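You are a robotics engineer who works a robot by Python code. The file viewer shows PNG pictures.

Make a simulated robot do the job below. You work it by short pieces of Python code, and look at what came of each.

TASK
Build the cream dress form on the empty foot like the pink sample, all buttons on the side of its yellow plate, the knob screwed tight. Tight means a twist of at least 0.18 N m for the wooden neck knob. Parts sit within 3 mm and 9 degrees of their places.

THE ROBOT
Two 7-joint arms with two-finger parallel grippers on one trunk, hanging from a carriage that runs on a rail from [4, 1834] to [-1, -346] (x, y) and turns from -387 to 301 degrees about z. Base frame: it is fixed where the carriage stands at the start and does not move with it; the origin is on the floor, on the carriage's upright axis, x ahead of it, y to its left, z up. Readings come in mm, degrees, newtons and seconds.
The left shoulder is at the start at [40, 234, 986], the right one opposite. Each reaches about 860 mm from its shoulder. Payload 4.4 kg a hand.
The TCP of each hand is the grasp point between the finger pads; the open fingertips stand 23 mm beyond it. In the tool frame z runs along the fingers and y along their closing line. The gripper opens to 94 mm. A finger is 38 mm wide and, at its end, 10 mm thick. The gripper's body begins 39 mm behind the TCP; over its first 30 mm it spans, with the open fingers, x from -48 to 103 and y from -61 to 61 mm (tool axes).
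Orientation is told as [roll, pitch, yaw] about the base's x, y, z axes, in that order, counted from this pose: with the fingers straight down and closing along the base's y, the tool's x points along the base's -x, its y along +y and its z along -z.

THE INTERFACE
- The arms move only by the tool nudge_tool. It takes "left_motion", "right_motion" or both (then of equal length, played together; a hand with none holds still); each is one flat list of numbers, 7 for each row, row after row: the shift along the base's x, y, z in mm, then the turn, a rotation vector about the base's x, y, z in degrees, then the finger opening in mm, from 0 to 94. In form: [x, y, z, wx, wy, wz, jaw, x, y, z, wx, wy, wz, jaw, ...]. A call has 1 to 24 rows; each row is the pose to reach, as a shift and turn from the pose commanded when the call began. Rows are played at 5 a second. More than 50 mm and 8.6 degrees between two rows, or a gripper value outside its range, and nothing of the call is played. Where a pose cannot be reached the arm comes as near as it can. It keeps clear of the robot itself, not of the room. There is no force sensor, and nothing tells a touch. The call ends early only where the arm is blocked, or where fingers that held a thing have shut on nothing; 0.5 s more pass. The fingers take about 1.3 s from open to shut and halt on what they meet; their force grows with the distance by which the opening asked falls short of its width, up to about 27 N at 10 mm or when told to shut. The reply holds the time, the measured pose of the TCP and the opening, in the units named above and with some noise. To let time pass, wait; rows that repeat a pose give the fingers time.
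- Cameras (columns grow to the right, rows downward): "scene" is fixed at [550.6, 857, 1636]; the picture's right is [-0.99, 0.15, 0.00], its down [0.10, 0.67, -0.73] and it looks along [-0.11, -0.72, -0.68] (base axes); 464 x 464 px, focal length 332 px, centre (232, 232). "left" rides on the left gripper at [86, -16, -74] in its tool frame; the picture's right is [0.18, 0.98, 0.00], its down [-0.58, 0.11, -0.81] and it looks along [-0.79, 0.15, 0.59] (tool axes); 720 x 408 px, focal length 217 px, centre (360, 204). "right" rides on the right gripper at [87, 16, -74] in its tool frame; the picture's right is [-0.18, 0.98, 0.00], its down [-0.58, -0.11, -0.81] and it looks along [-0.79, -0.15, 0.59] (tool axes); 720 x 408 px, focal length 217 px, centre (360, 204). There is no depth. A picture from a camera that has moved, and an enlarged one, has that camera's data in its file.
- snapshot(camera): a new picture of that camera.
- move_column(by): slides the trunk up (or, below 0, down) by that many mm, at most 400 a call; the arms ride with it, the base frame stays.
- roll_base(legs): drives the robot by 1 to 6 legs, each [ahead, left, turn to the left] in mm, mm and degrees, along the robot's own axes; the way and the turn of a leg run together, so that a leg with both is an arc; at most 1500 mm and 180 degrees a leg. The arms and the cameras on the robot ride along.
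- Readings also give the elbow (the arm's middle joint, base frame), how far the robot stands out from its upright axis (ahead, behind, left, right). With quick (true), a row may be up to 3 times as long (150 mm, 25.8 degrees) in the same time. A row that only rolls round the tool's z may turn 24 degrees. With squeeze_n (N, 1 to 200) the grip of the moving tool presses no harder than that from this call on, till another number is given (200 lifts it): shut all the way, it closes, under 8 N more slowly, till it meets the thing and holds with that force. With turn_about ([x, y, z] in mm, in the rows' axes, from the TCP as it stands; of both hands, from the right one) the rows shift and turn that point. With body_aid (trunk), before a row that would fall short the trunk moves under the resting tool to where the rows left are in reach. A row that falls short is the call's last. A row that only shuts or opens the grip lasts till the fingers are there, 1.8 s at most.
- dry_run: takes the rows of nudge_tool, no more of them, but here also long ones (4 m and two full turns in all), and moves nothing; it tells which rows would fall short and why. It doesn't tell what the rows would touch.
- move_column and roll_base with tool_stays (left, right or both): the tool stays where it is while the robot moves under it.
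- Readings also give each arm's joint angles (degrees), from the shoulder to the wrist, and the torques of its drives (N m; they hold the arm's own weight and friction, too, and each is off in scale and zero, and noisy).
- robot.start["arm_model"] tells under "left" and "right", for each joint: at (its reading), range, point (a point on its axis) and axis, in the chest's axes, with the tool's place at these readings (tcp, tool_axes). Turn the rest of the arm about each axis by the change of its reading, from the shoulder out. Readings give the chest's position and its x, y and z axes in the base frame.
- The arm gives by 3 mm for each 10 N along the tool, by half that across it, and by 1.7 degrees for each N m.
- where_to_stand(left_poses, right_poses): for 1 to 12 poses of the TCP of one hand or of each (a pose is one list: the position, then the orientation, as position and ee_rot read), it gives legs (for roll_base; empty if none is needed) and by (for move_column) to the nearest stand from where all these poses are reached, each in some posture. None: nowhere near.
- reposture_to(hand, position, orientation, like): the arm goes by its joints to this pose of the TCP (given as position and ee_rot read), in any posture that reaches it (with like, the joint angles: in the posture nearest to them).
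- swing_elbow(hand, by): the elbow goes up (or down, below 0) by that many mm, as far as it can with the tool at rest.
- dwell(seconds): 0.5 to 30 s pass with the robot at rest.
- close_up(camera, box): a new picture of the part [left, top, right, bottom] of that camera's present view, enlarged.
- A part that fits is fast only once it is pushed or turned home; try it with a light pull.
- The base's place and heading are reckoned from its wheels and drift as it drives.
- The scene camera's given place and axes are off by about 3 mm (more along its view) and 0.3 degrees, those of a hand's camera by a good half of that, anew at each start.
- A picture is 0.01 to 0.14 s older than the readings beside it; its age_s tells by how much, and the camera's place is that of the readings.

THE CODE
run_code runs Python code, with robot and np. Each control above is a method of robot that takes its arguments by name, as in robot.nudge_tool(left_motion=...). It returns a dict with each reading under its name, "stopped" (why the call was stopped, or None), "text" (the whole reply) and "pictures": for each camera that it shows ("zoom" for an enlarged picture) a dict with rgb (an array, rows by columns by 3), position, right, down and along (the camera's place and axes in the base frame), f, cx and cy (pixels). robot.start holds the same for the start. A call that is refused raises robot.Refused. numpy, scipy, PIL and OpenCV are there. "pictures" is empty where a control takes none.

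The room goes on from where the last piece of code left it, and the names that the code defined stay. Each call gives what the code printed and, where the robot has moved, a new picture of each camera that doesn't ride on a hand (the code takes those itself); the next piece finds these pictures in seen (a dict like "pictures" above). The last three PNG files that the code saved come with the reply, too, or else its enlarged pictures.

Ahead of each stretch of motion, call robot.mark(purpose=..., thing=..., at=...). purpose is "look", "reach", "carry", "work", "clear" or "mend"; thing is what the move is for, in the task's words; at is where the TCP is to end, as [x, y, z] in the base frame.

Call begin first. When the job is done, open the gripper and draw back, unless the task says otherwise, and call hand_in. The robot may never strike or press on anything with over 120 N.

Request:
begin()

```text
The code runs in /workdir/runs/start0.
time: 0.0
left_position: [415.1, 266.5, 1130.8]
left_ee_rot: [-0.1, 0.0, 0.0]
left_grip_width: 94.0
left_joint angles: [125.1, 50.9, -84.3, 103.5, 121.7, -115.2, 61.1]
left_joint torques: [14.13, -4.52, 7.19, -3.36, -0.02, 0.04, -0.1]
left_elbow: [249.5, 504.2, 1137.3]
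right_position: [587.1, -136.5, 1120.4]
right_ee_rot: [0.0, 0.0, 0.0]
right_grip_width: 94.2
right_joint angles: [113.8, 19.9, -80.6, 63.0, 103.3, -115.2, 48.0]
right_joint torques: [23.19, -0.95, 7.25, -3.46, -0.1, 0.0, 0.12]
right_elbow: [370.3, -336.9, 1137.3]
trunk travel left (down, up): [-123.0, 647.0]
robot x, y, heading: [0.6, -1.0, 0.0]
stands out: [643.0, 94.0, 578.0, 410.0]
chest position: [-0.4, -0.7, 985.6]
chest axes: [[1.0, 0.0, 0.0], [0.0, 1.0, 0.0], [0.0, 0.0, 1.0]]
at 0 s; pictures: scene
```

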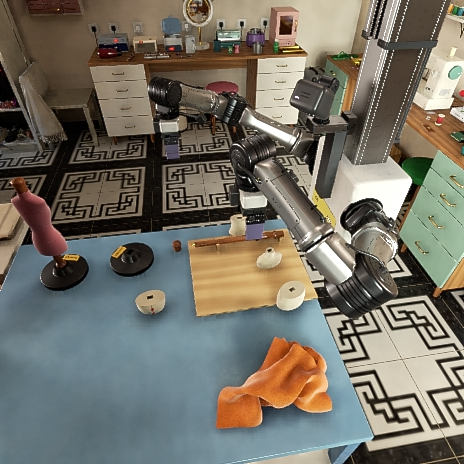

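```python
from PIL import Image
import json
def save(p,name,scale=1):
    im=Image.fromarray(p['rgb'])
    if scale!=1: im=im.resize((int(im.width*scale),int(im.height*scale)),Image.LANCZOS)
    im.save(name)
print(robot.start.keys())
print(robot.start['arm_model'])
L0=robot.snapshot(camera='left')['pictures']['left']
R0=robot.snapshot(camera='right')['pictures']['right']
S0=robot.start['pictures']['scene']
save(L0,'L0.png',2);save(R0,'R0.png',2)
r=robot.close_up(camera='scene',box=[0,160,340,340])
print(r['text'])
Z=r['pictures']['zoom']; print({k:v for k,v in Z.items() if k!='rgb'},Z['rgb'].shape)
save(Z,'Z0.png')
```

```text
dict_keys(['stopped', 'text', 'time', 'left_position', 'left_ee_rot', 'left_grip_width', 'left_joint angles', 'left_joint torques', 'left_elbow', 'right_position', 'right_ee_rot', 'right_grip_width', 'right_joint angles', 'right_joint torques', 'right_elbow', 'trunk travel left (down, up)', 'robot x, y, heading', 'stands out', 'chest position', 'chest axes', 'pictures', 'arm_model'])
{'left': {'at': [125.05, 50.87, -84.31, 103.52, 121.66, -115.17, 61.06], 'range': [[-66.0, 170.0], [-23.0, 147.0], [-147.0, 147.0], [2.0, 144.0], [-164.0, 164.0], [-115.0, 115.0], [-172.0, 172.0]], 'point': [[40.0, 161.4, 0.0], [40.0, 234.4, 0.0], [98.0, 321.5, 40.7], [251.5, 505.2, 152.2], [317.0, 441.7, 211.3], [414.0, 266.4, 305.4], [414.0, 266.4, 250.4]], 'axis': [[0.0, -1.0, 0.0], [-0.5743, 0.0, 0.8186], [-0.5167, -0.7757, -0.3625], [0.6344, -0.0625, -0.7705], [-0.4383, 0.7919, -0.4252], [-0.875, -0.4842, 0.0002], [0.0002, 0.0, 1.0]], 'slides': [False, False, False, False, False, False, False], 'tcp': [414.0, 266.4, 143.4], 'tool_axes': [[-1.0, -0.0003, 0.0002], [-0.0003, 1.0, 0.0], [-0.0002, 0.0, -1.0]]}, 'right': {'at': [113.79, 19.86, -80.64, 63.03, 103.33, -115.17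, 48.01], 'range': [[-66.0, 170.0], [-23.0, 147.0], [-147.0, 147.0], [2.0, 144.0], [-164.0, 164.0], [-115.0, 115.0], [-172.0, 172.0]], 'point': [[40.0, -161.4, 0.0], [40.0, -234.3, 0.0], [136.7, -272.5, 42.6], [369.8, -332.6, 151.0], [453.4, -285.1, 201.8], [587.4, -136.2, 295.9], [587.4, -136.2, 240.9]], 'axis': [[0.0, -1.0, 0.0], [0.4033, 0.0, -0.9151], [0.8606, -0.3398, 0.3793], [-0.4485, -0.1529, 0.8806], [0.6053, 0.673, 0.4251], [0.7433, -0.6689, 0.0006], [0.0004, -0.0005, -1.0]], 'slides': [False, False, False, False, False, False, False], 'tcp': [587.5, -136.2, 133.9], 'tool_axes': [[-1.0, -0.0001, -0.0004], [-0.0001, 1.0, -0.0005], [0.0004, -0.0005, -1.0]]}}
1.36 times; it has an f, cx and cy of its own
{'position': array([ 550.6,  857. , 1636. ]), 'right': array([-0.9889,  0.1486,  0.    ]), 'down': array([ 0.1014,  0.6748, -0.731 ]), 'along': array([-0.1086, -0.7229, -0.6824]), 'f': 452.5, 'cx': 316.6, 'cy': 207.4, 'age_s': 0.092} (464, 464, 3)
at 0 s; pictures: L0.png, R0.png, Z0.png
```

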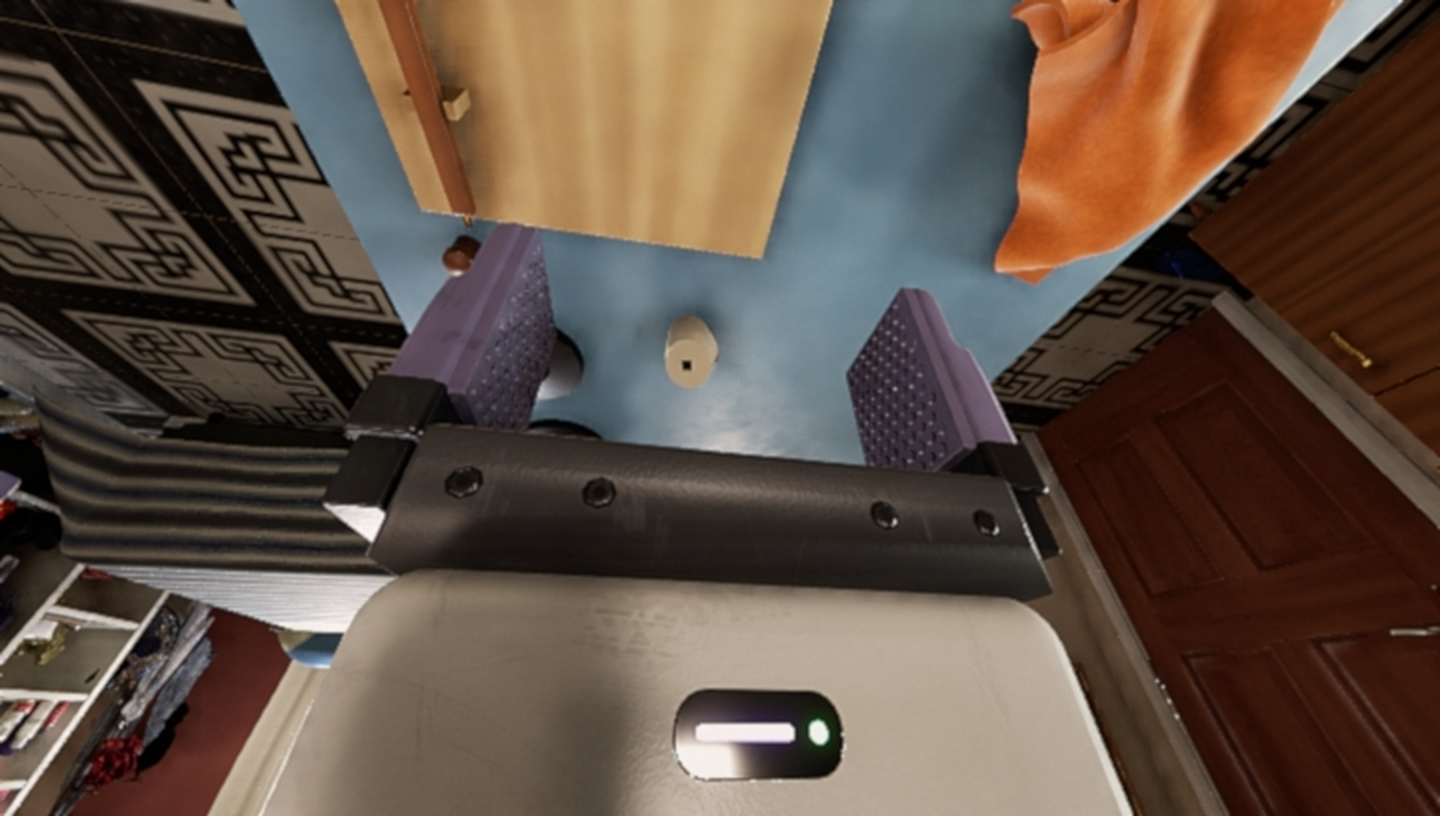

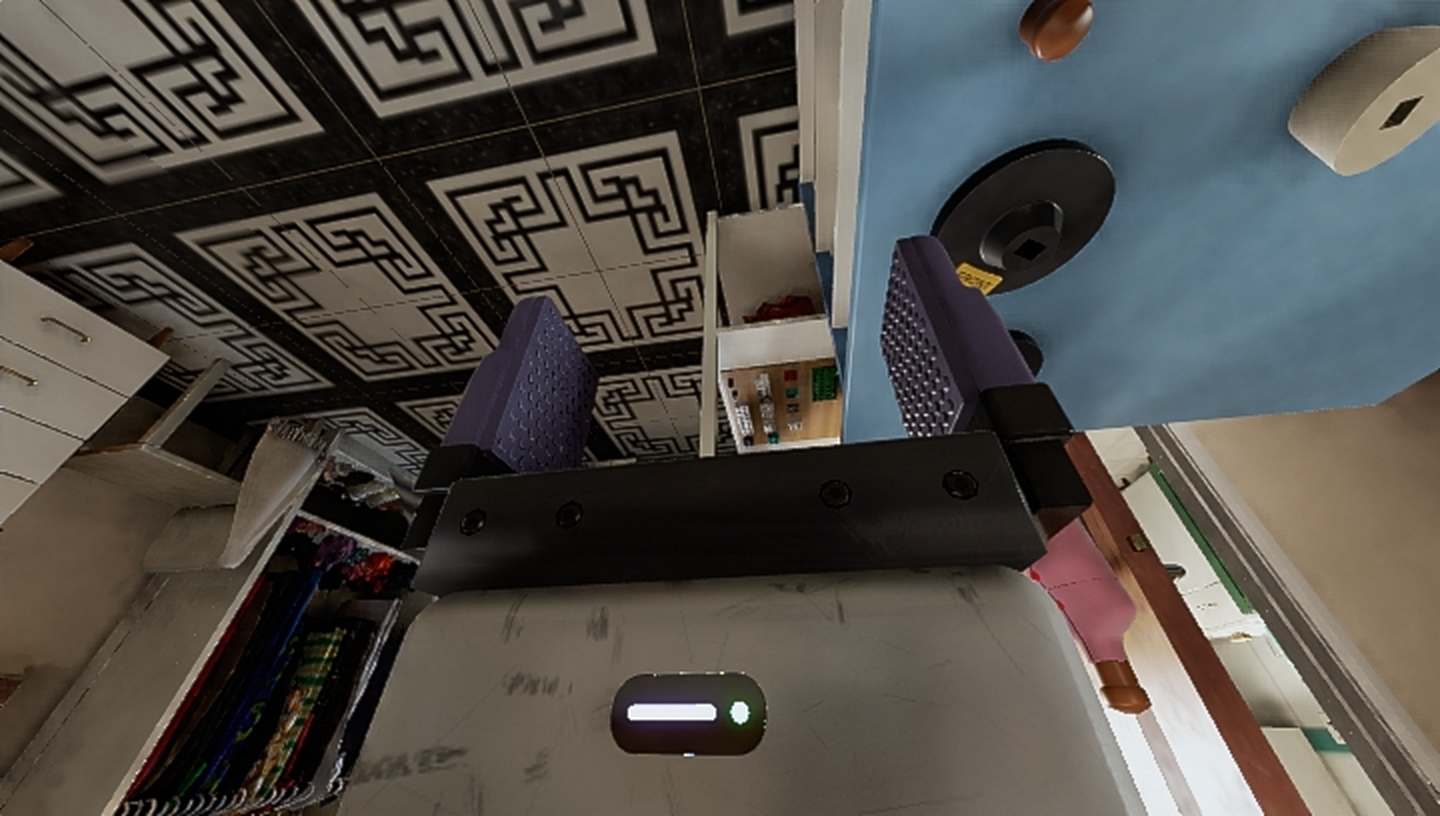

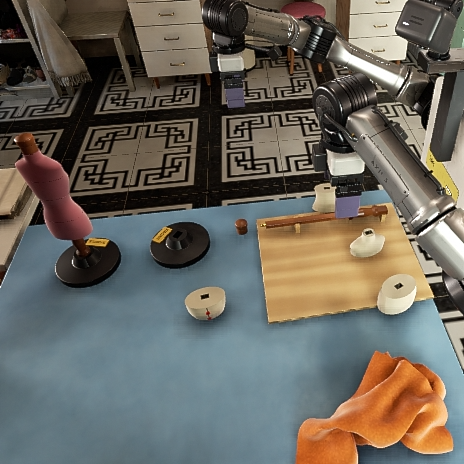

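```python
def zoom(cam,box):
    return robot.close_up(camera=cam,box=[float(b) for b in box])['pictures']['zoom']
def zc(cam,cx,cy,h):
    if cam=='scene': return zoom(cam,[cx-h,cy-h,cx+h,cy+h])
    return zoom(cam,[cx-h*720/408,cy-h,cx+h*720/408,cy+h])
def tile(ps,name,cols=2,scale=1):
    ims=[p['rgb'] if isinstance(p,dict) else p for p in ps]
    h,w=ims[0].shape[:2]
    rows=(len(ims)+cols-1)//cols
    out=np.zeros((rows*h,cols*w,3),np.uint8)
    for i,im in enumerate(ims):
        out[(i//cols)*h:(i//cols)*h+im.shape[0],(i%cols)*w:(i%cols)*w+im.shape[1]]=im
    save({'rgb':out},name,scale)
Zs={}
Zs['sample']=zc('scene',62,232,62)
Zs['foot']=zc('scene',145,255,39)
Zs['A']=zc('scene',150,300,39)
Zs['poleL']=zc('scene',215,238,39)
Zs['poleR']=zc('scene',262,240,39)
Zs['D']=zc('scene',280,280,39)
save(Zs['sample'],'a.png',2.5)
tile([Zs['foot'],Zs['A']],'b.png',2,2)
tile([Zs['poleL'],Zs['poleR'],Zs['D']],'c.png',2,2)
```

```text
at 0 s; pictures: a.png, b.png, c.png
```

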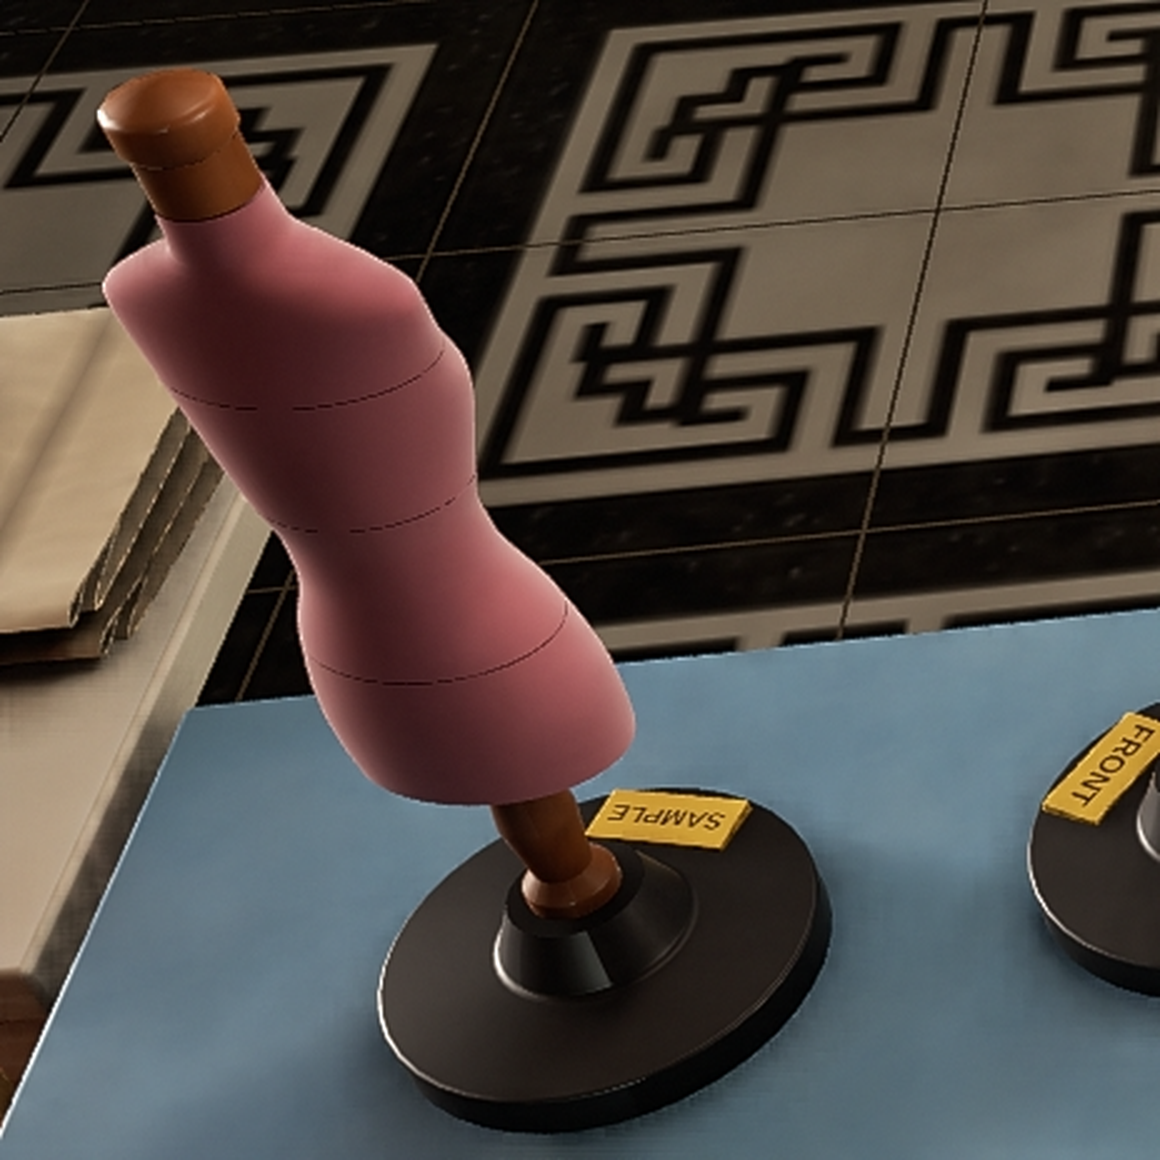

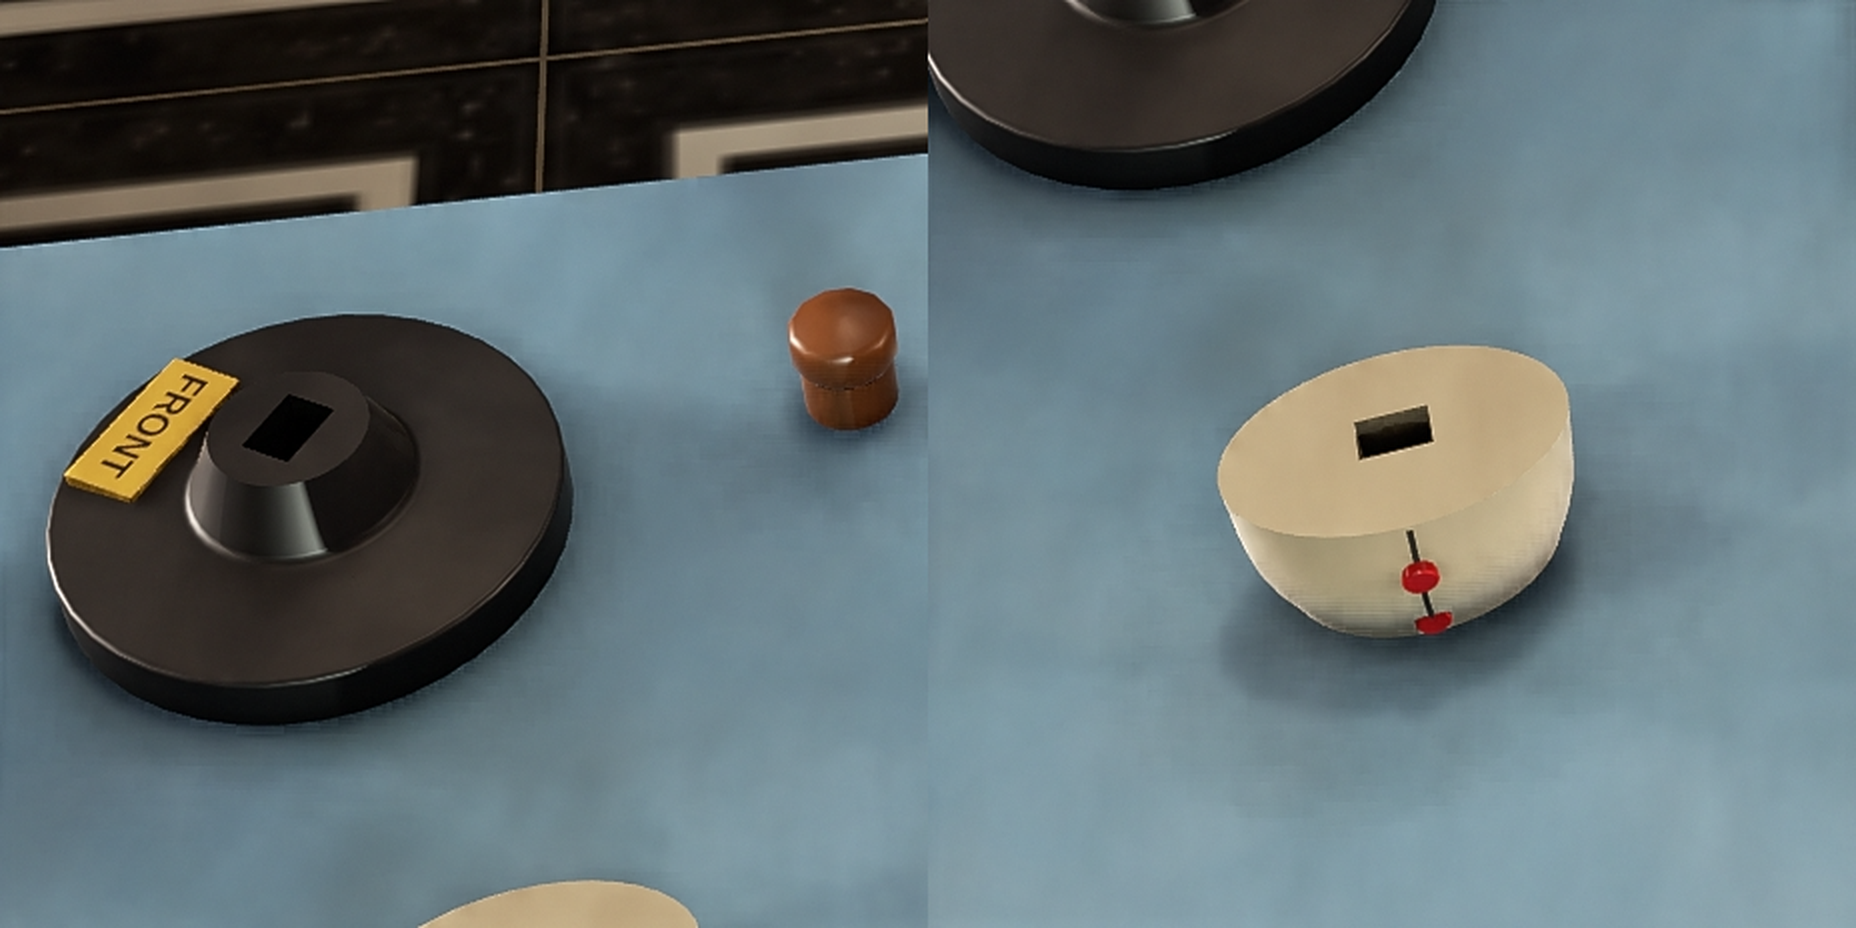

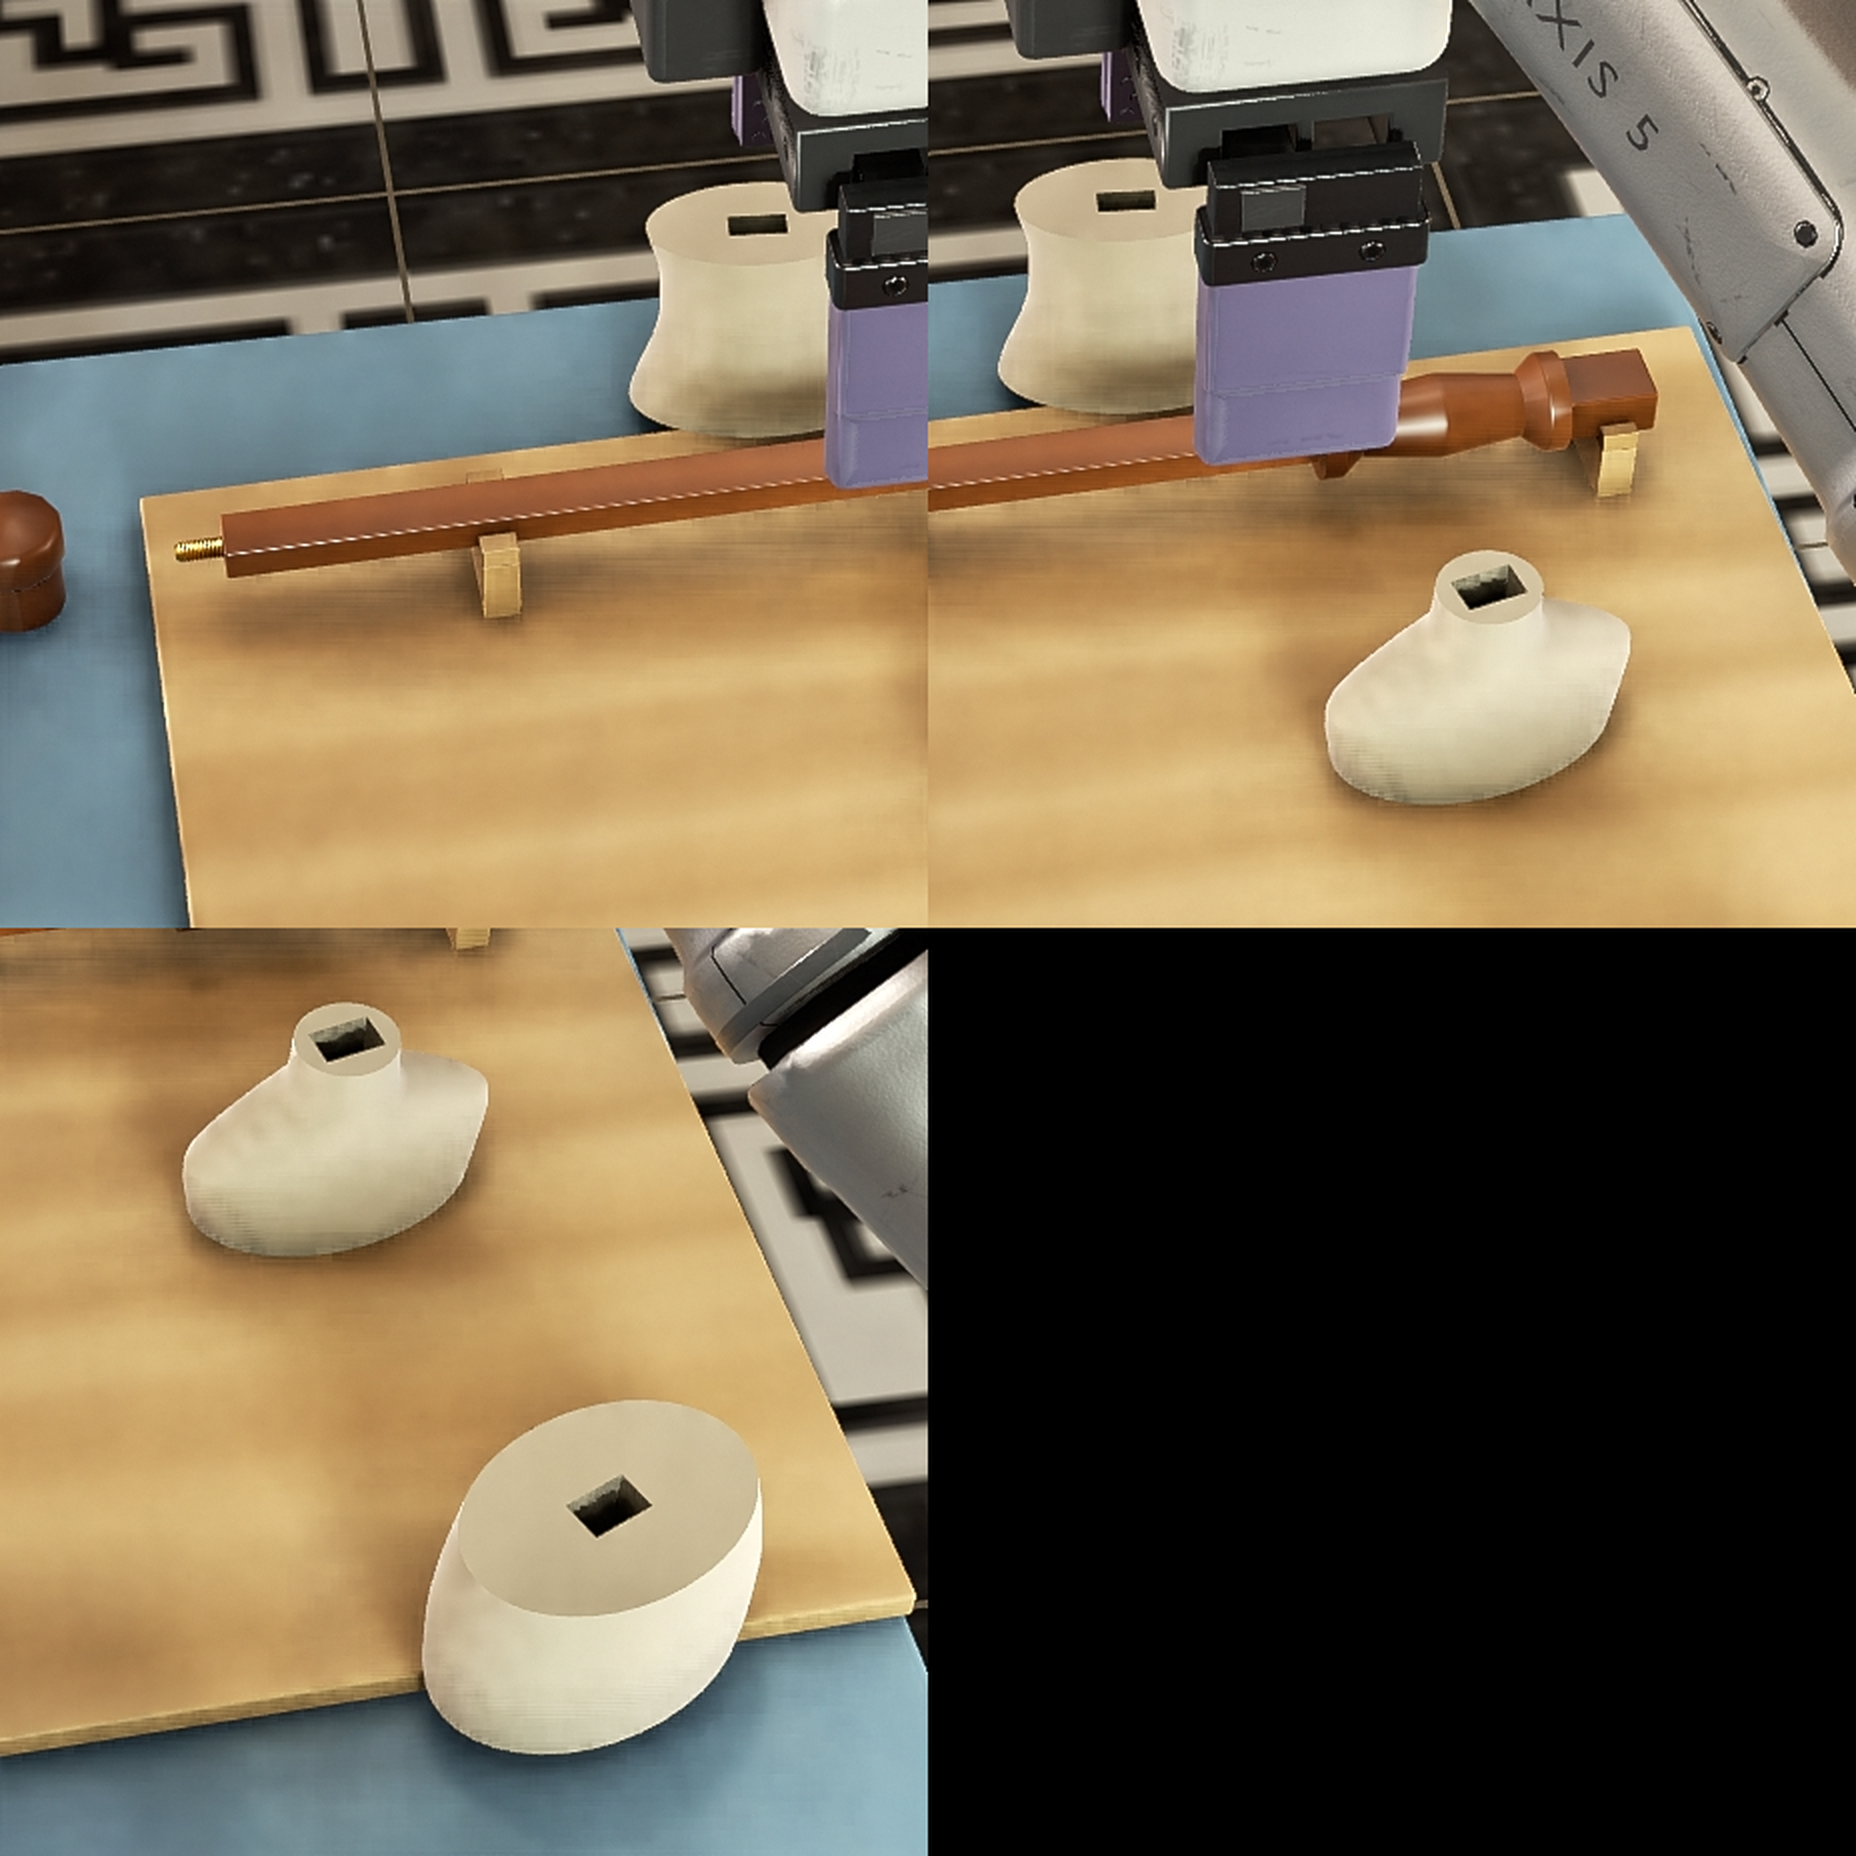

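```python
Zr={}
Zr['foot']=zc('right',510,112,45)
Zr['A']=zoom('right',[600,10,720,90])
Zr['knob']=zoom('right',[470,0,590,68])
Zr['sample']=zc('right',545,310,55)
Zl={}
Zl['A']=zc('left',345,176,34)
Zl['pole']=zc('left',230,105,36)
Zl['rest']=zc('left',220,45,36)
Zl['board']=zc('left',380,125,36)
print(Zr['foot']['rgb'].shape)
tile([Zr['foot'],Zr['A'],Zr['knob'],Zr['sample']],'a.png',2,1)
tile([Zl['A'],Zl['pole'],Zl['rest'],Zl['board']],'b.png',2,1)
```

```text
(408, 720, 3)
at 0 s; pictures: a.png, b.png
```

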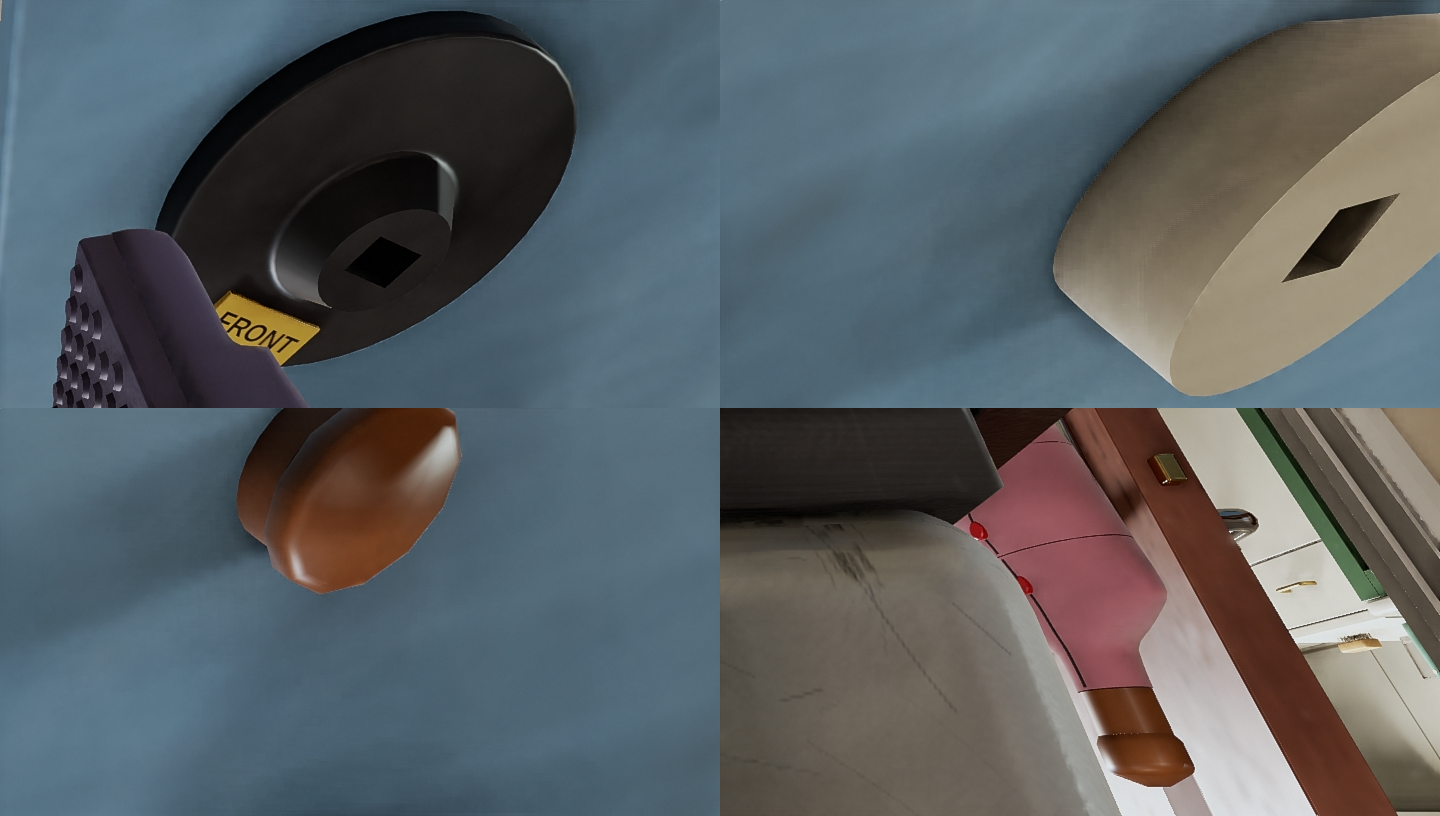

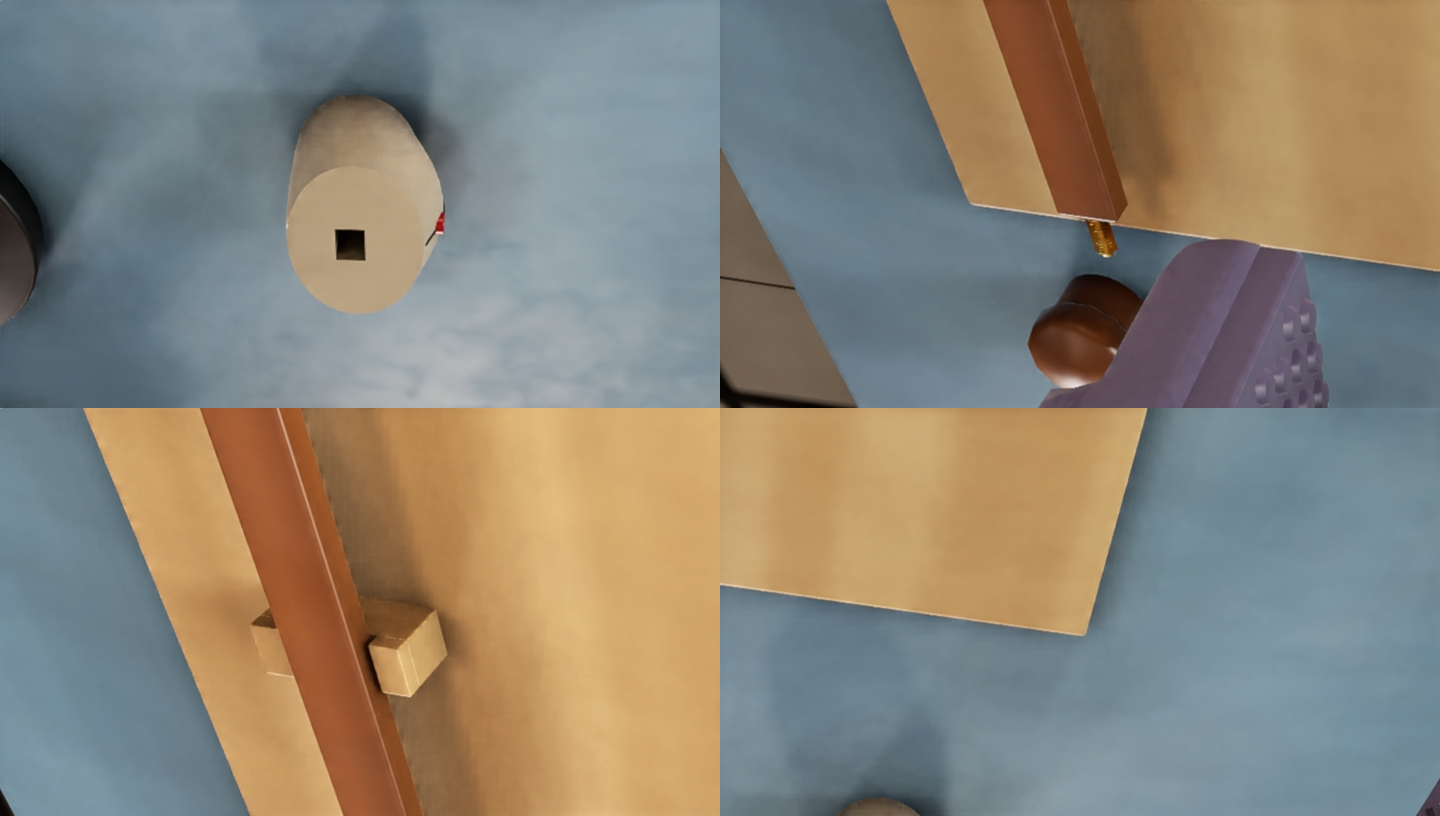

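```python
np.set_printoptions(precision=2,suppress=True,linewidth=160)
from scipy.spatial.transform import Rotation as Rot
def ray(p,u,v):
    d=np.array(p['along'])+np.array(p['right'])*(u-p['cx'])/p['f']+np.array(p['down'])*(v-p['cy'])/p['f']
    return np.array(p['position'],float),d/np.linalg.norm(d)
def atz(p,u,v,z):
    o,d=ray(p,u,v); return o+d*(z-o[2])/d[2]
def proj(p,X):
    X=np.asarray(X,float)-p['position']
    w=X@p['along']
    return np.stack([p['cx']+p['f']*(X@p['right'])/w,p['cy']+p['f']*(X@p['down'])/w],-1)
def tri(*obs):
    A=np.zeros((3,3));b=np.zeros(3);rs=[]
    for p,u,v in obs:
        o,d=ray(p,u,v);M=np.eye(3)-np.outer(d,d);A+=M;b+=M@o;rs.append((o,M))
    X=np.linalg.solve(A,b)
    return X,np.array([np.linalg.norm(M@(X-o)) for o,M in rs])
# socket corners
sc=[(288,393),(333,409),(289,462),(243,445)]
rc=[(346,269),(381,236),(421,255),(386,289)]
for s,r_ in zip(sc,rc): print('socket',tri((Zs['foot'],s[0]/2,s[1]/2),(Zr['foot'],*r_)))
sa=[(1354,422),(1427,404),(1433,441),(1359,460)]
la=[(336,259),(335,229),(364,230),(365,261)]
ra=[(1282,282),(1340,209),(1400,193),(1340,267)]
for s,l,r_ in zip(sa,la,ra):
    a=(Zs['A'],(s[0]-928)/2,s[1]/2);b=(Zl['A'],*l);c=(Zr['A'],r_[0]-720,r_[1])
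    print('A',tri(a,b,c),tri(a,b)[0],tri(a,c)[0],tri(b,c)[0])
print('board corner',tri((Zs['poleL'],140/2,497/2),(Zl['pole'],971-720,204)))
print('pole end',tri((Zs['poleL'],221/2,515/2),(Zl['pole'],1058-720,213)),tri((Zs['poleL'],224/2,555/2),(Zl['pole'],1116-720,221)),tri((Zs['poleL'],227/2,578/2),(Zl['pole'],1128-720,204)))
print('stud',tri((Zs['poleL'],175/2,551/2),(Zl['pole'],1107-720,254)))
print('rest',tri((Zs['poleL'],480/2,550/2),(Zl['rest'],410,697-408)),tri((Zs['poleL'],486/2,617/2),(Zl['rest'],447,653-408)),tri((Zs['poleL'],521/2,613/2),(Zl['rest'],436,609-408)))
```

```text
socket (array([760.5 ,  82.01, 874.21]), array([1.98, 1.98]))
socket (array([748.26,  89.66, 874.11]), array([1.92, 1.92]))
socket (array([758.96, 107.07, 873.83]), array([1.48, 1.48]))
socket (array([771.44,  99.56, 874.52]), array([1.29, 1.29]))
A (array([700.9 , 278.32, 880.36]), array([1.66, 2.07, 2.03])) [703.06 277.21 878.49] [700.79 280.01 879.94] [697.79 276.03 883.39]
A (array([684.15, 275.86, 880.48]), array([1.65, 1.95, 2.08])) [686.27 274.82 878.7 ] [684.02 277.42 880.02] [681.25 273.71 883.38]
A (array([682.67, 286.49, 880.44]), array([1.63, 2.04, 2.01])) [684.73 285.49 878.63] [682.51 288.13 880.  ] [679.79 284.18 883.44]
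A (array([699.49, 289.24, 880.48]), array([1.65, 2.2 , 2.05])) [701.59 288.26 878.77] [699.3  290.94 879.94] [696.4  286.78 883.6 ]
board corner (array([580.9 ,  27.93, 835.24]), array([1.47, 1.47]))
pole end (array([557.96,  70.36, 866.09]), array([1.43, 1.43])) (array([558.12,  85.65, 865.36]), array([1.19, 1.19])) (array([557.91,  86.09, 856.53]), array([1.02, 1.02]))
stud (array([571.48,  79.09, 862.66]), array([1.42, 1.42]))
rest (array([487.6 ,  91.09, 860.86]), array([0.09, 0.09])) (array([486.88,  91.56, 834.6 ]), array([0.19, 0.19])) (array([476.99,  91.44, 834.58]), array([0.21, 0.21]))
at 0 s; pictures: none, as the robot has not moved
```

```python
Zs['gl']=zc('scene',252,205,42)
Zs['gr']=zc('scene',172,125,42)
Zs['trunk']=zc('scene',350,230,110)
Zs['tenon']=zc('scene',275,235,20)
tile([Zs['gl'],Zs['gr']],'a.png',2,2)
tile([Zs['trunk'],Zs['tenon']],'b.png',2,2)
for n,p in [('L',L0),('R',R0),('t',Zs['tenon'])]: print(n,{k:v for k,v in p.items() if k!='rgb'})
for uv in [(22,243),(290,229),(372,436),(200,463)]: print(uv,atz(S0,*uv,829))
```

```text
L {'position': array([ 328. ,  250.5, 1205.8]), 'right': array([-0.19,  0.98, -0.  ]), 'down': array([0.58, 0.11, 0.81]), 'along': array([ 0.79,  0.15, -0.59]), 'f': 216.9, 'cx': 360.0, 'cy': 204.0, 'age_s': 0.045}
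R {'position': array([ 501.1, -119.4, 1192.6]), 'right': array([0.18, 0.98, 0.  ]), 'down': array([ 0.58, -0.11,  0.81]), 'along': array([ 0.79, -0.15, -0.59]), 'f': 216.9, 'cx': 360.0, 'cy': 204.0, 'age_s': 0.025}
t {'position': array([ 550.6,  857. , 1636. ]), 'right': array([-0.99,  0.15,  0.  ]), 'down': array([ 0.1 ,  0.67, -0.73]), 'along': array([-0.11, -0.72, -0.68]), 'f': 3846.4, 'cx': -266.8, 'cy': 197.2, 'age_s': 0.092}
(22, 243) [1145.62  -50.47  829.  ]
(290, 229) [213.27  17.49 829.  ]
(372, 436) [220.04 682.34 829.  ]
(200, 463) [589.52 676.07 829.  ]
at 0 s; pictures: a.png, b.png
```

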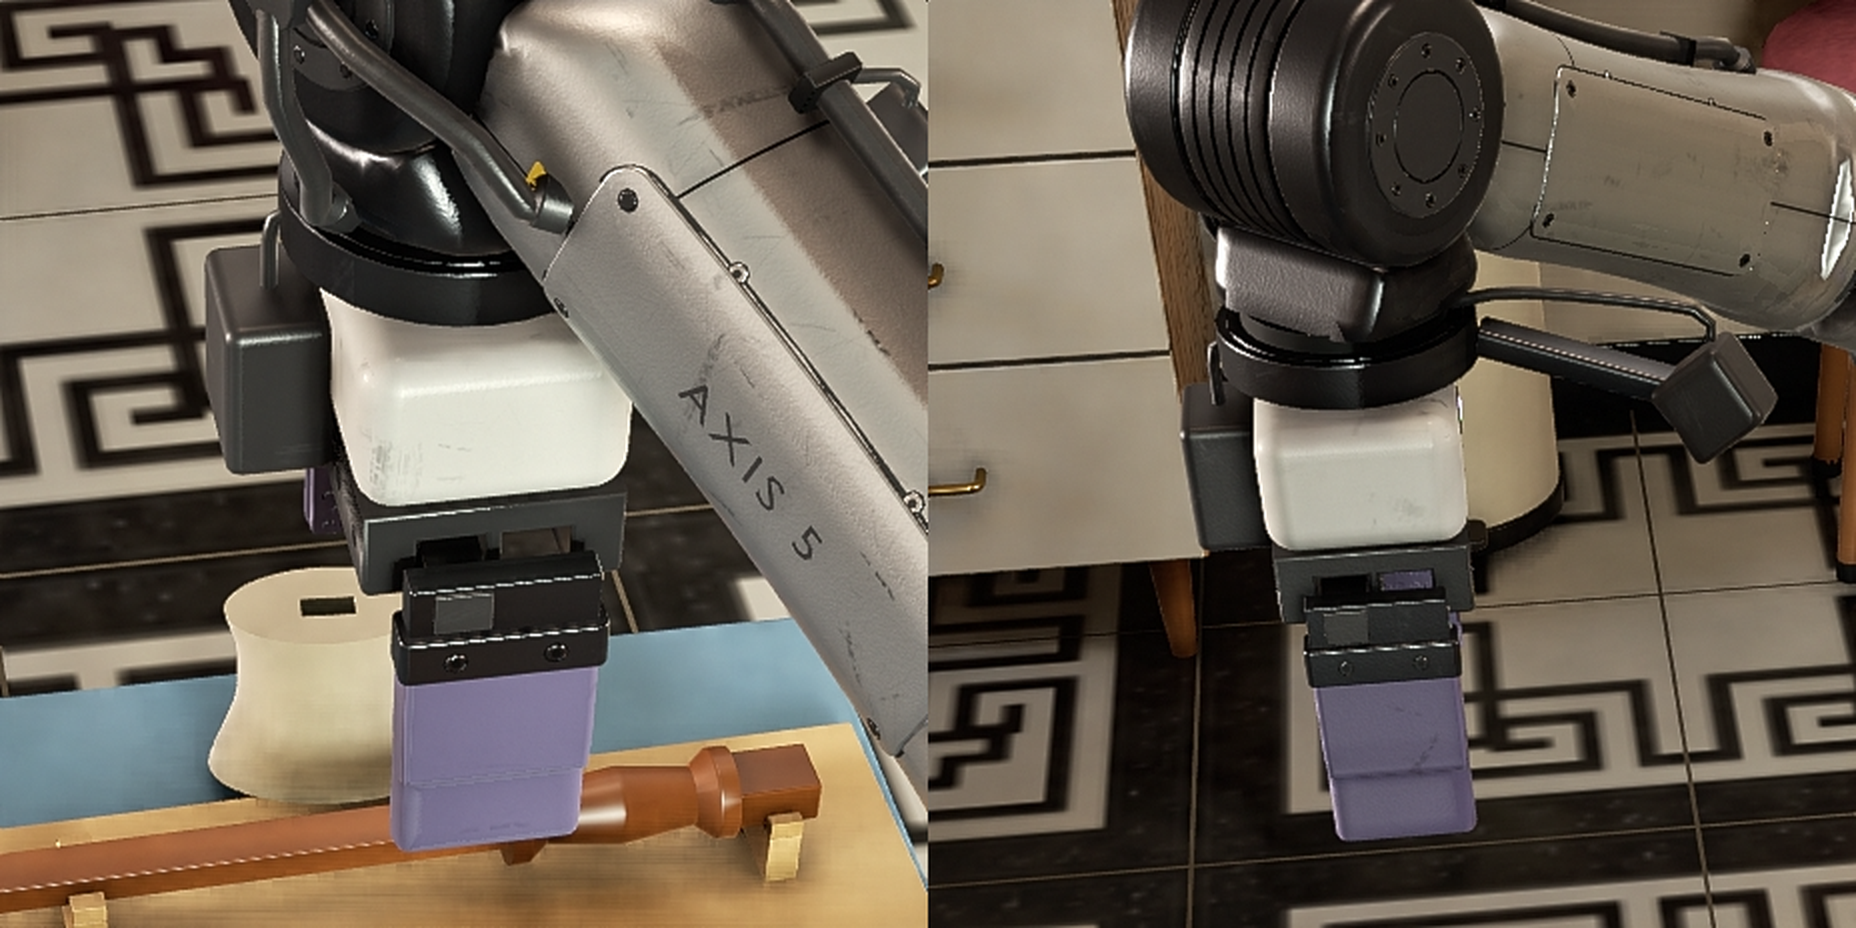

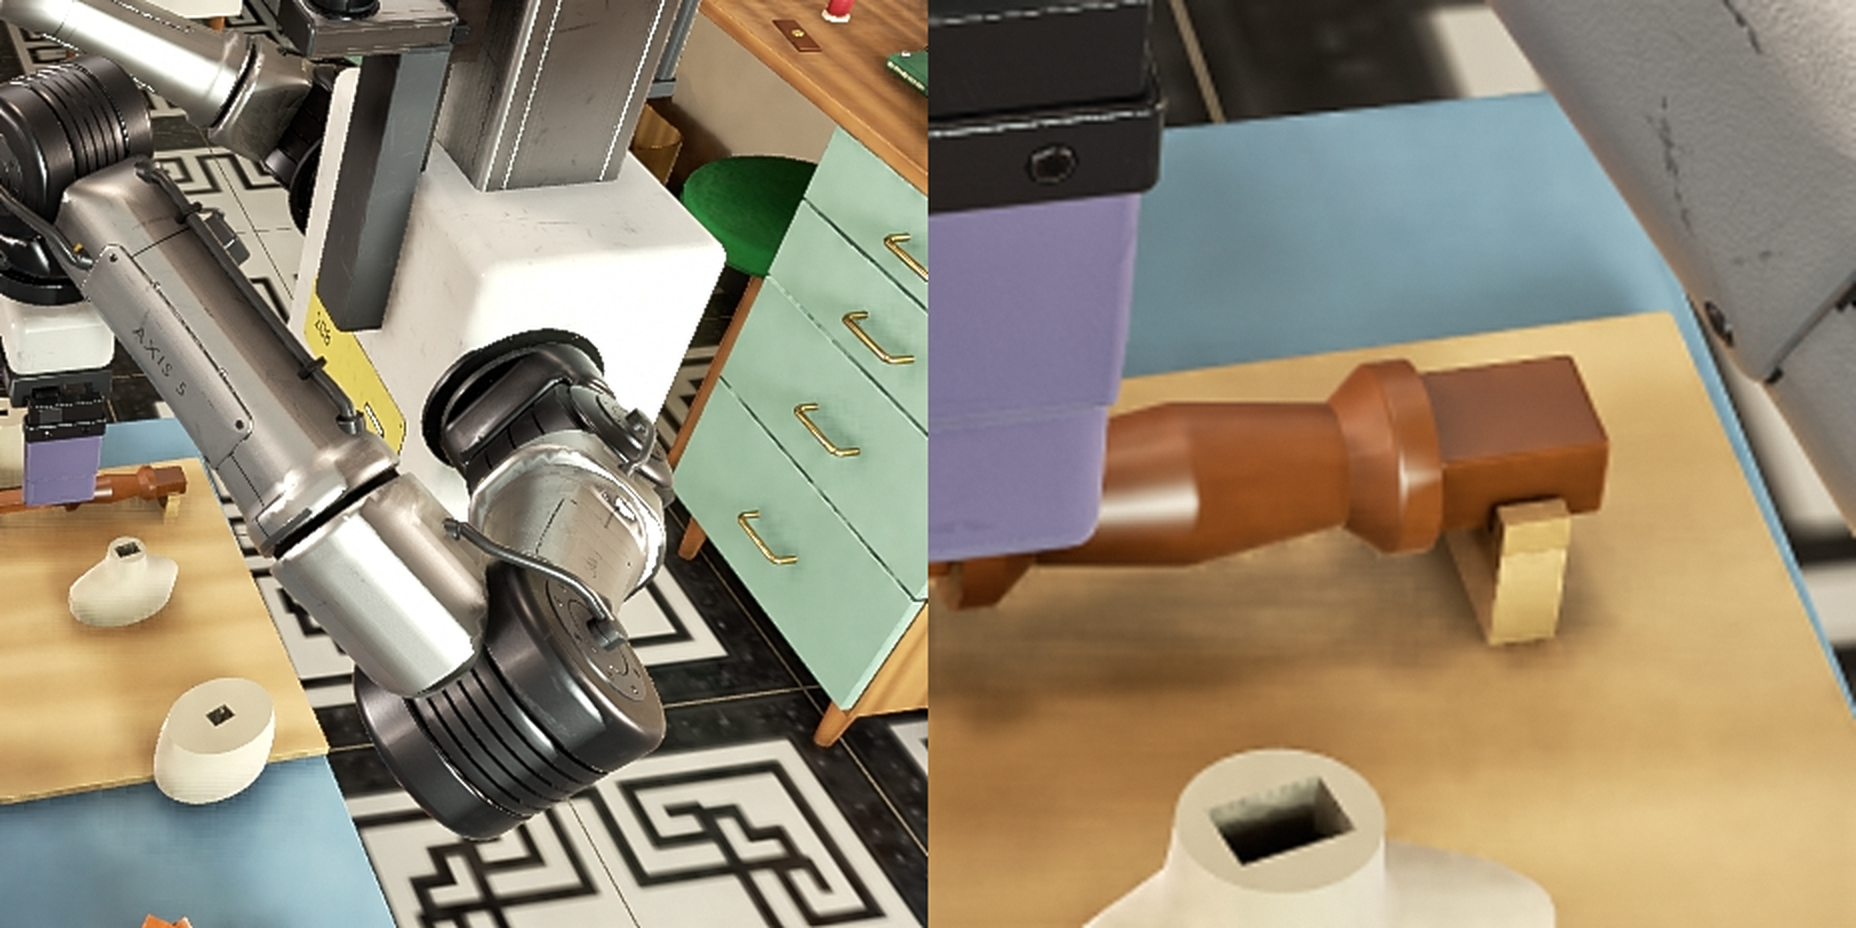

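```python
def atplane(p,u,v,P0,n):
    o,d=ray(p,u,v);n=np.array(n,float); return o+d*((np.array(P0,float)-o)@n)/(d@n)
Rt=np.array([587.1,-136.5,1120.4])
def rt(u,v,y):
    X=atplane(Zs['gr'],(u-928)/2,v/2,Rt+[0,y,0],[0,1,0])-Rt
    return np.array([-X[0],X[1],-X[2]])
print('fingertips',rt(1337,840,57),rt(1476,832,57))
print('bar bottom',rt(1284,620,45),rt(1474,606,45))
for y in (15,22,30): print('sidebox',y,rt(1197,550,y),rt(1182,432,y))
for y in (30,37,45): print('cam',y,rt(1703,463,y),rt(1777,400,y),rt(1662,402,y),rt(1735,343,y))
print('flange',rt(1216,352,0),rt(1478,340,0))
Lt=np.array([415.1,266.5,1130.8])
def lt(u,v,y):
    X=atplane(Zs['gl'],u/2,v/2,Lt+[0,y,0],[0,1,0])-Lt
    return np.array([-X[0],X[1],-X[2]])
print('L fingertips',lt(393,852,57),lt(580,834,57))
for y in (15,22,30): print('sidebox',y,lt(228,474,y),lt(220,330,y),lt(205,252,-y))
print('bar',lt(362,595,45),lt(622,566,45))
# tenon
for uv,z in [((1570,356),869),((1608,438),869),((1602,509),855),((1442,463),869),((1423,374),869),((1443,531),855),((1405,360),871),((1400,552),853),((960,609),853)]:
    print(uv,atz(Zs['tenon'],(uv[0]-928)/2,uv[1]/2,z))
print('rest2',atz(Zs['tenon'],(1489-928)/2,644/2,835),atz(Zs['tenon'],(1555-928)/2,637/2,835))
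print('pole end',atz(Zs['poleL'],221/2,515/2,867),atz(Zs['poleL'],224/2,555/2,867),atz(Zs['poleL'],227/2,578/2,857),atz(Zs['poleL'],175/2,551/2,862))
# sample
c=atz(Zs['sample'],572/2.5,888/2.5,874);print('sample centre',c)
n=c-S0['position'];n[2]=0
for nm,uv in [('bottom',(500,735)),('seam1',(436,622)),('seam2',(372,490)),('seam3',(305,355)),('neck',(208,195)),('top',(163,100))]:
    print(nm,atplane(Zs['sample'],uv[0]/2.5,uv[1]/2.5,c,n))
for z in (880,885,890,895):
    print(z)
    for nm,p,ofs,cs in [('hip',Zs['D'],(0,928),[(566,1505),(623,1474),(652,1505),(596,1538)]),('sh',Zs['D'],(0,928),[(308,1035),(367,1016),(385,1044),(326,1063)]),('waist',Zs['poleL'],(0,0),[(728,216),(785,215),(788,233),(730,235)])]:
        P=np.array([atz(p,(u-ofs[0])/2,(v-ofs[1])/2,z) for u,v in cs])
        l=(P[0]-P[1]+P[3]-P[2])/2;s=(P[3]-P[0]+P[2]-P[1])/2
        print(' ',nm,P.mean(0),np.linalg.norm(l).round(2),np.linalg.norm(s).round(2),np.degrees(np.arctan2(l[1],l[0])).round(1),np.degrees(np.arctan2(s[1],s[0])).round(1))
```

```text
fingertips [-28.88  57.    26.82] [10.26 57.   27.67]
bar bottom [-34.98  45.   -35.24] [ 16.88  45.   -35.44]
sidebox 15 [-57.95  15.   -42.77] [-56.59  15.   -77.  ]
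sidebox 22 [-57.28  22.   -46.16] [-55.92  22.   -80.13]
sidebox 30 [-56.51  30.   -50.02] [-55.16  30.   -83.72]
cam 30 [ 83.28  30.   -65.34] [104.58  30.   -81.93] [ 73.32  30.   -83.46] [ 94.1   30.   -98.58]
cam 37 [ 82.94  37.   -68.61] [104.09  37.   -85.08] [ 73.06  37.   -86.6 ] [  93.68   37.   -101.61]
cam 45 [ 82.56  45.   -72.35] [103.52  45.   -88.68] [ 72.75  45.   -90.19] [  93.2    45.   -105.08]
flange [-45.37   0.   -92.19] [ 25.47   0.   -90.98]
L fingertips [-23.81  57.    28.34] [15.95 57.   28.86]
sidebox 15 [-52.11  15.   -42.12] [-53.59  15.   -78.18] [-52.29 -15.   -75.66]
sidebox 22 [-53.12  22.   -47.76] [-54.59  22.   -83.38] [-51.33 -22.   -70.69]
sidebox 30 [-54.28  30.   -54.19] [-55.72  30.   -89.31] [-50.23 -30.   -65.02]
bar [-29.62  45.   -32.42] [ 23.19  45.   -33.36]
(1570, 356) [256.54  61.97 869.  ]
(1608, 438) [255.63  79.85 869.  ]
(1602, 509) [255.09  80.25 855.  ]
(1442, 463) [280.77  81.4  869.  ]
(1423, 374) [278.84  62.54 869.  ]
(1443, 531) [279.26  81.3  855.  ]
(1405, 360) [281.42  61.29 871.  ]
(1400, 552) [285.86  82.67 853.  ]
(960, 609) [351.75  84.74 853.  ]
rest2 [271.52  85.78 835.  ] [261.52  85.81 835.  ]
pole end [557.3   73.11 867.  ] [557.53  88.77 867.  ] [557.4   87.81 857.  ] [570.83  80.22 862.  ]
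sample centre [965.4  117.73 874.  ]
bottom [963.46 116.64 944.02]
seam1 [964.37 117.15 993.22]
seam2 [ 963.22  116.51 1045.13]
seam3 [ 962.43  116.06 1094.51]
neck [ 964.79  117.38 1150.12]
top [ 963.85  116.86 1179.73]
880
  hip [297.83 316.21 880.  ] 17.36 10.98 24.1 113.0
  sh [324.   157.91 880.  ] 17.66 10.99 14.7 102.3
  waist [392.89 -11.45 880.  ] 16.94 8.38 -6.3 85.5
885
  hip [299.5  319.79 885.  ] 17.25 10.91 24.1 113.0
  sh [325.49 162.54 885.  ] 17.54 10.91 14.7 102.3
  waist [393.94  -5.7  885.  ] 16.83 8.32 -6.3 85.5
890
  hip [301.17 323.37 890.  ] 17.13 10.84 24.1 113.0
  sh [326.99 167.16 890.  ] 17.43 10.84 14.7 102.3
  waist [394.98   0.04 890.  ] 16.72 8.27 -6.3 85.5
895
  hip [302.84 326.94 895.  ] 17.02 10.77 24.1 113.0
  sh [328.49 171.78 895.  ] 17.31 10.77 14.7 102.3
  waist [396.02   5.78 895.  ] 16.61 8.21 -6.3 85.5
at 0 s; pictures: none, as the robot has not moved
```

```python
import time
np.set_printoptions(precision=4)
t=time.time()
for i in range(4):
    r=robot.snapshot(camera='left')
    p=r['pictures']['left']
    print(list(r.keys()) if i==0 else '',r['text'],p['position'],p['along'],p['right'])
print(time.time()-t)
r=robot.dry_run(left_motion=[0,-40,0,0,0,0,94])
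print(r)
np.set_printoptions(precision=2)
```

```text
['stopped', 'text', 'taken', 'pictures'] taken [ 328.   250.5 1205.8] [ 0.7933  0.1485 -0.5905] [-0.1859  0.9826 -0.0026]
 taken [ 328.   250.5 1205.8] [ 0.7933  0.1485 -0.5905] [-0.1859  0.9826 -0.0026]
 taken [ 328.   250.5 1205.8] [ 0.7933  0.1485 -0.5905] [-0.1859  0.9826 -0.0026]
 taken [ 328.   250.5 1205.8] [ 0.7933  0.1485 -0.5905] [-0.1859  0.9826 -0.0026]
2.1565654277801514
{'stopped': None, 'text': 'every row is in reach', 'every row is in reach': '', 'pictures': {}}
at 0 s; pictures: scene
```

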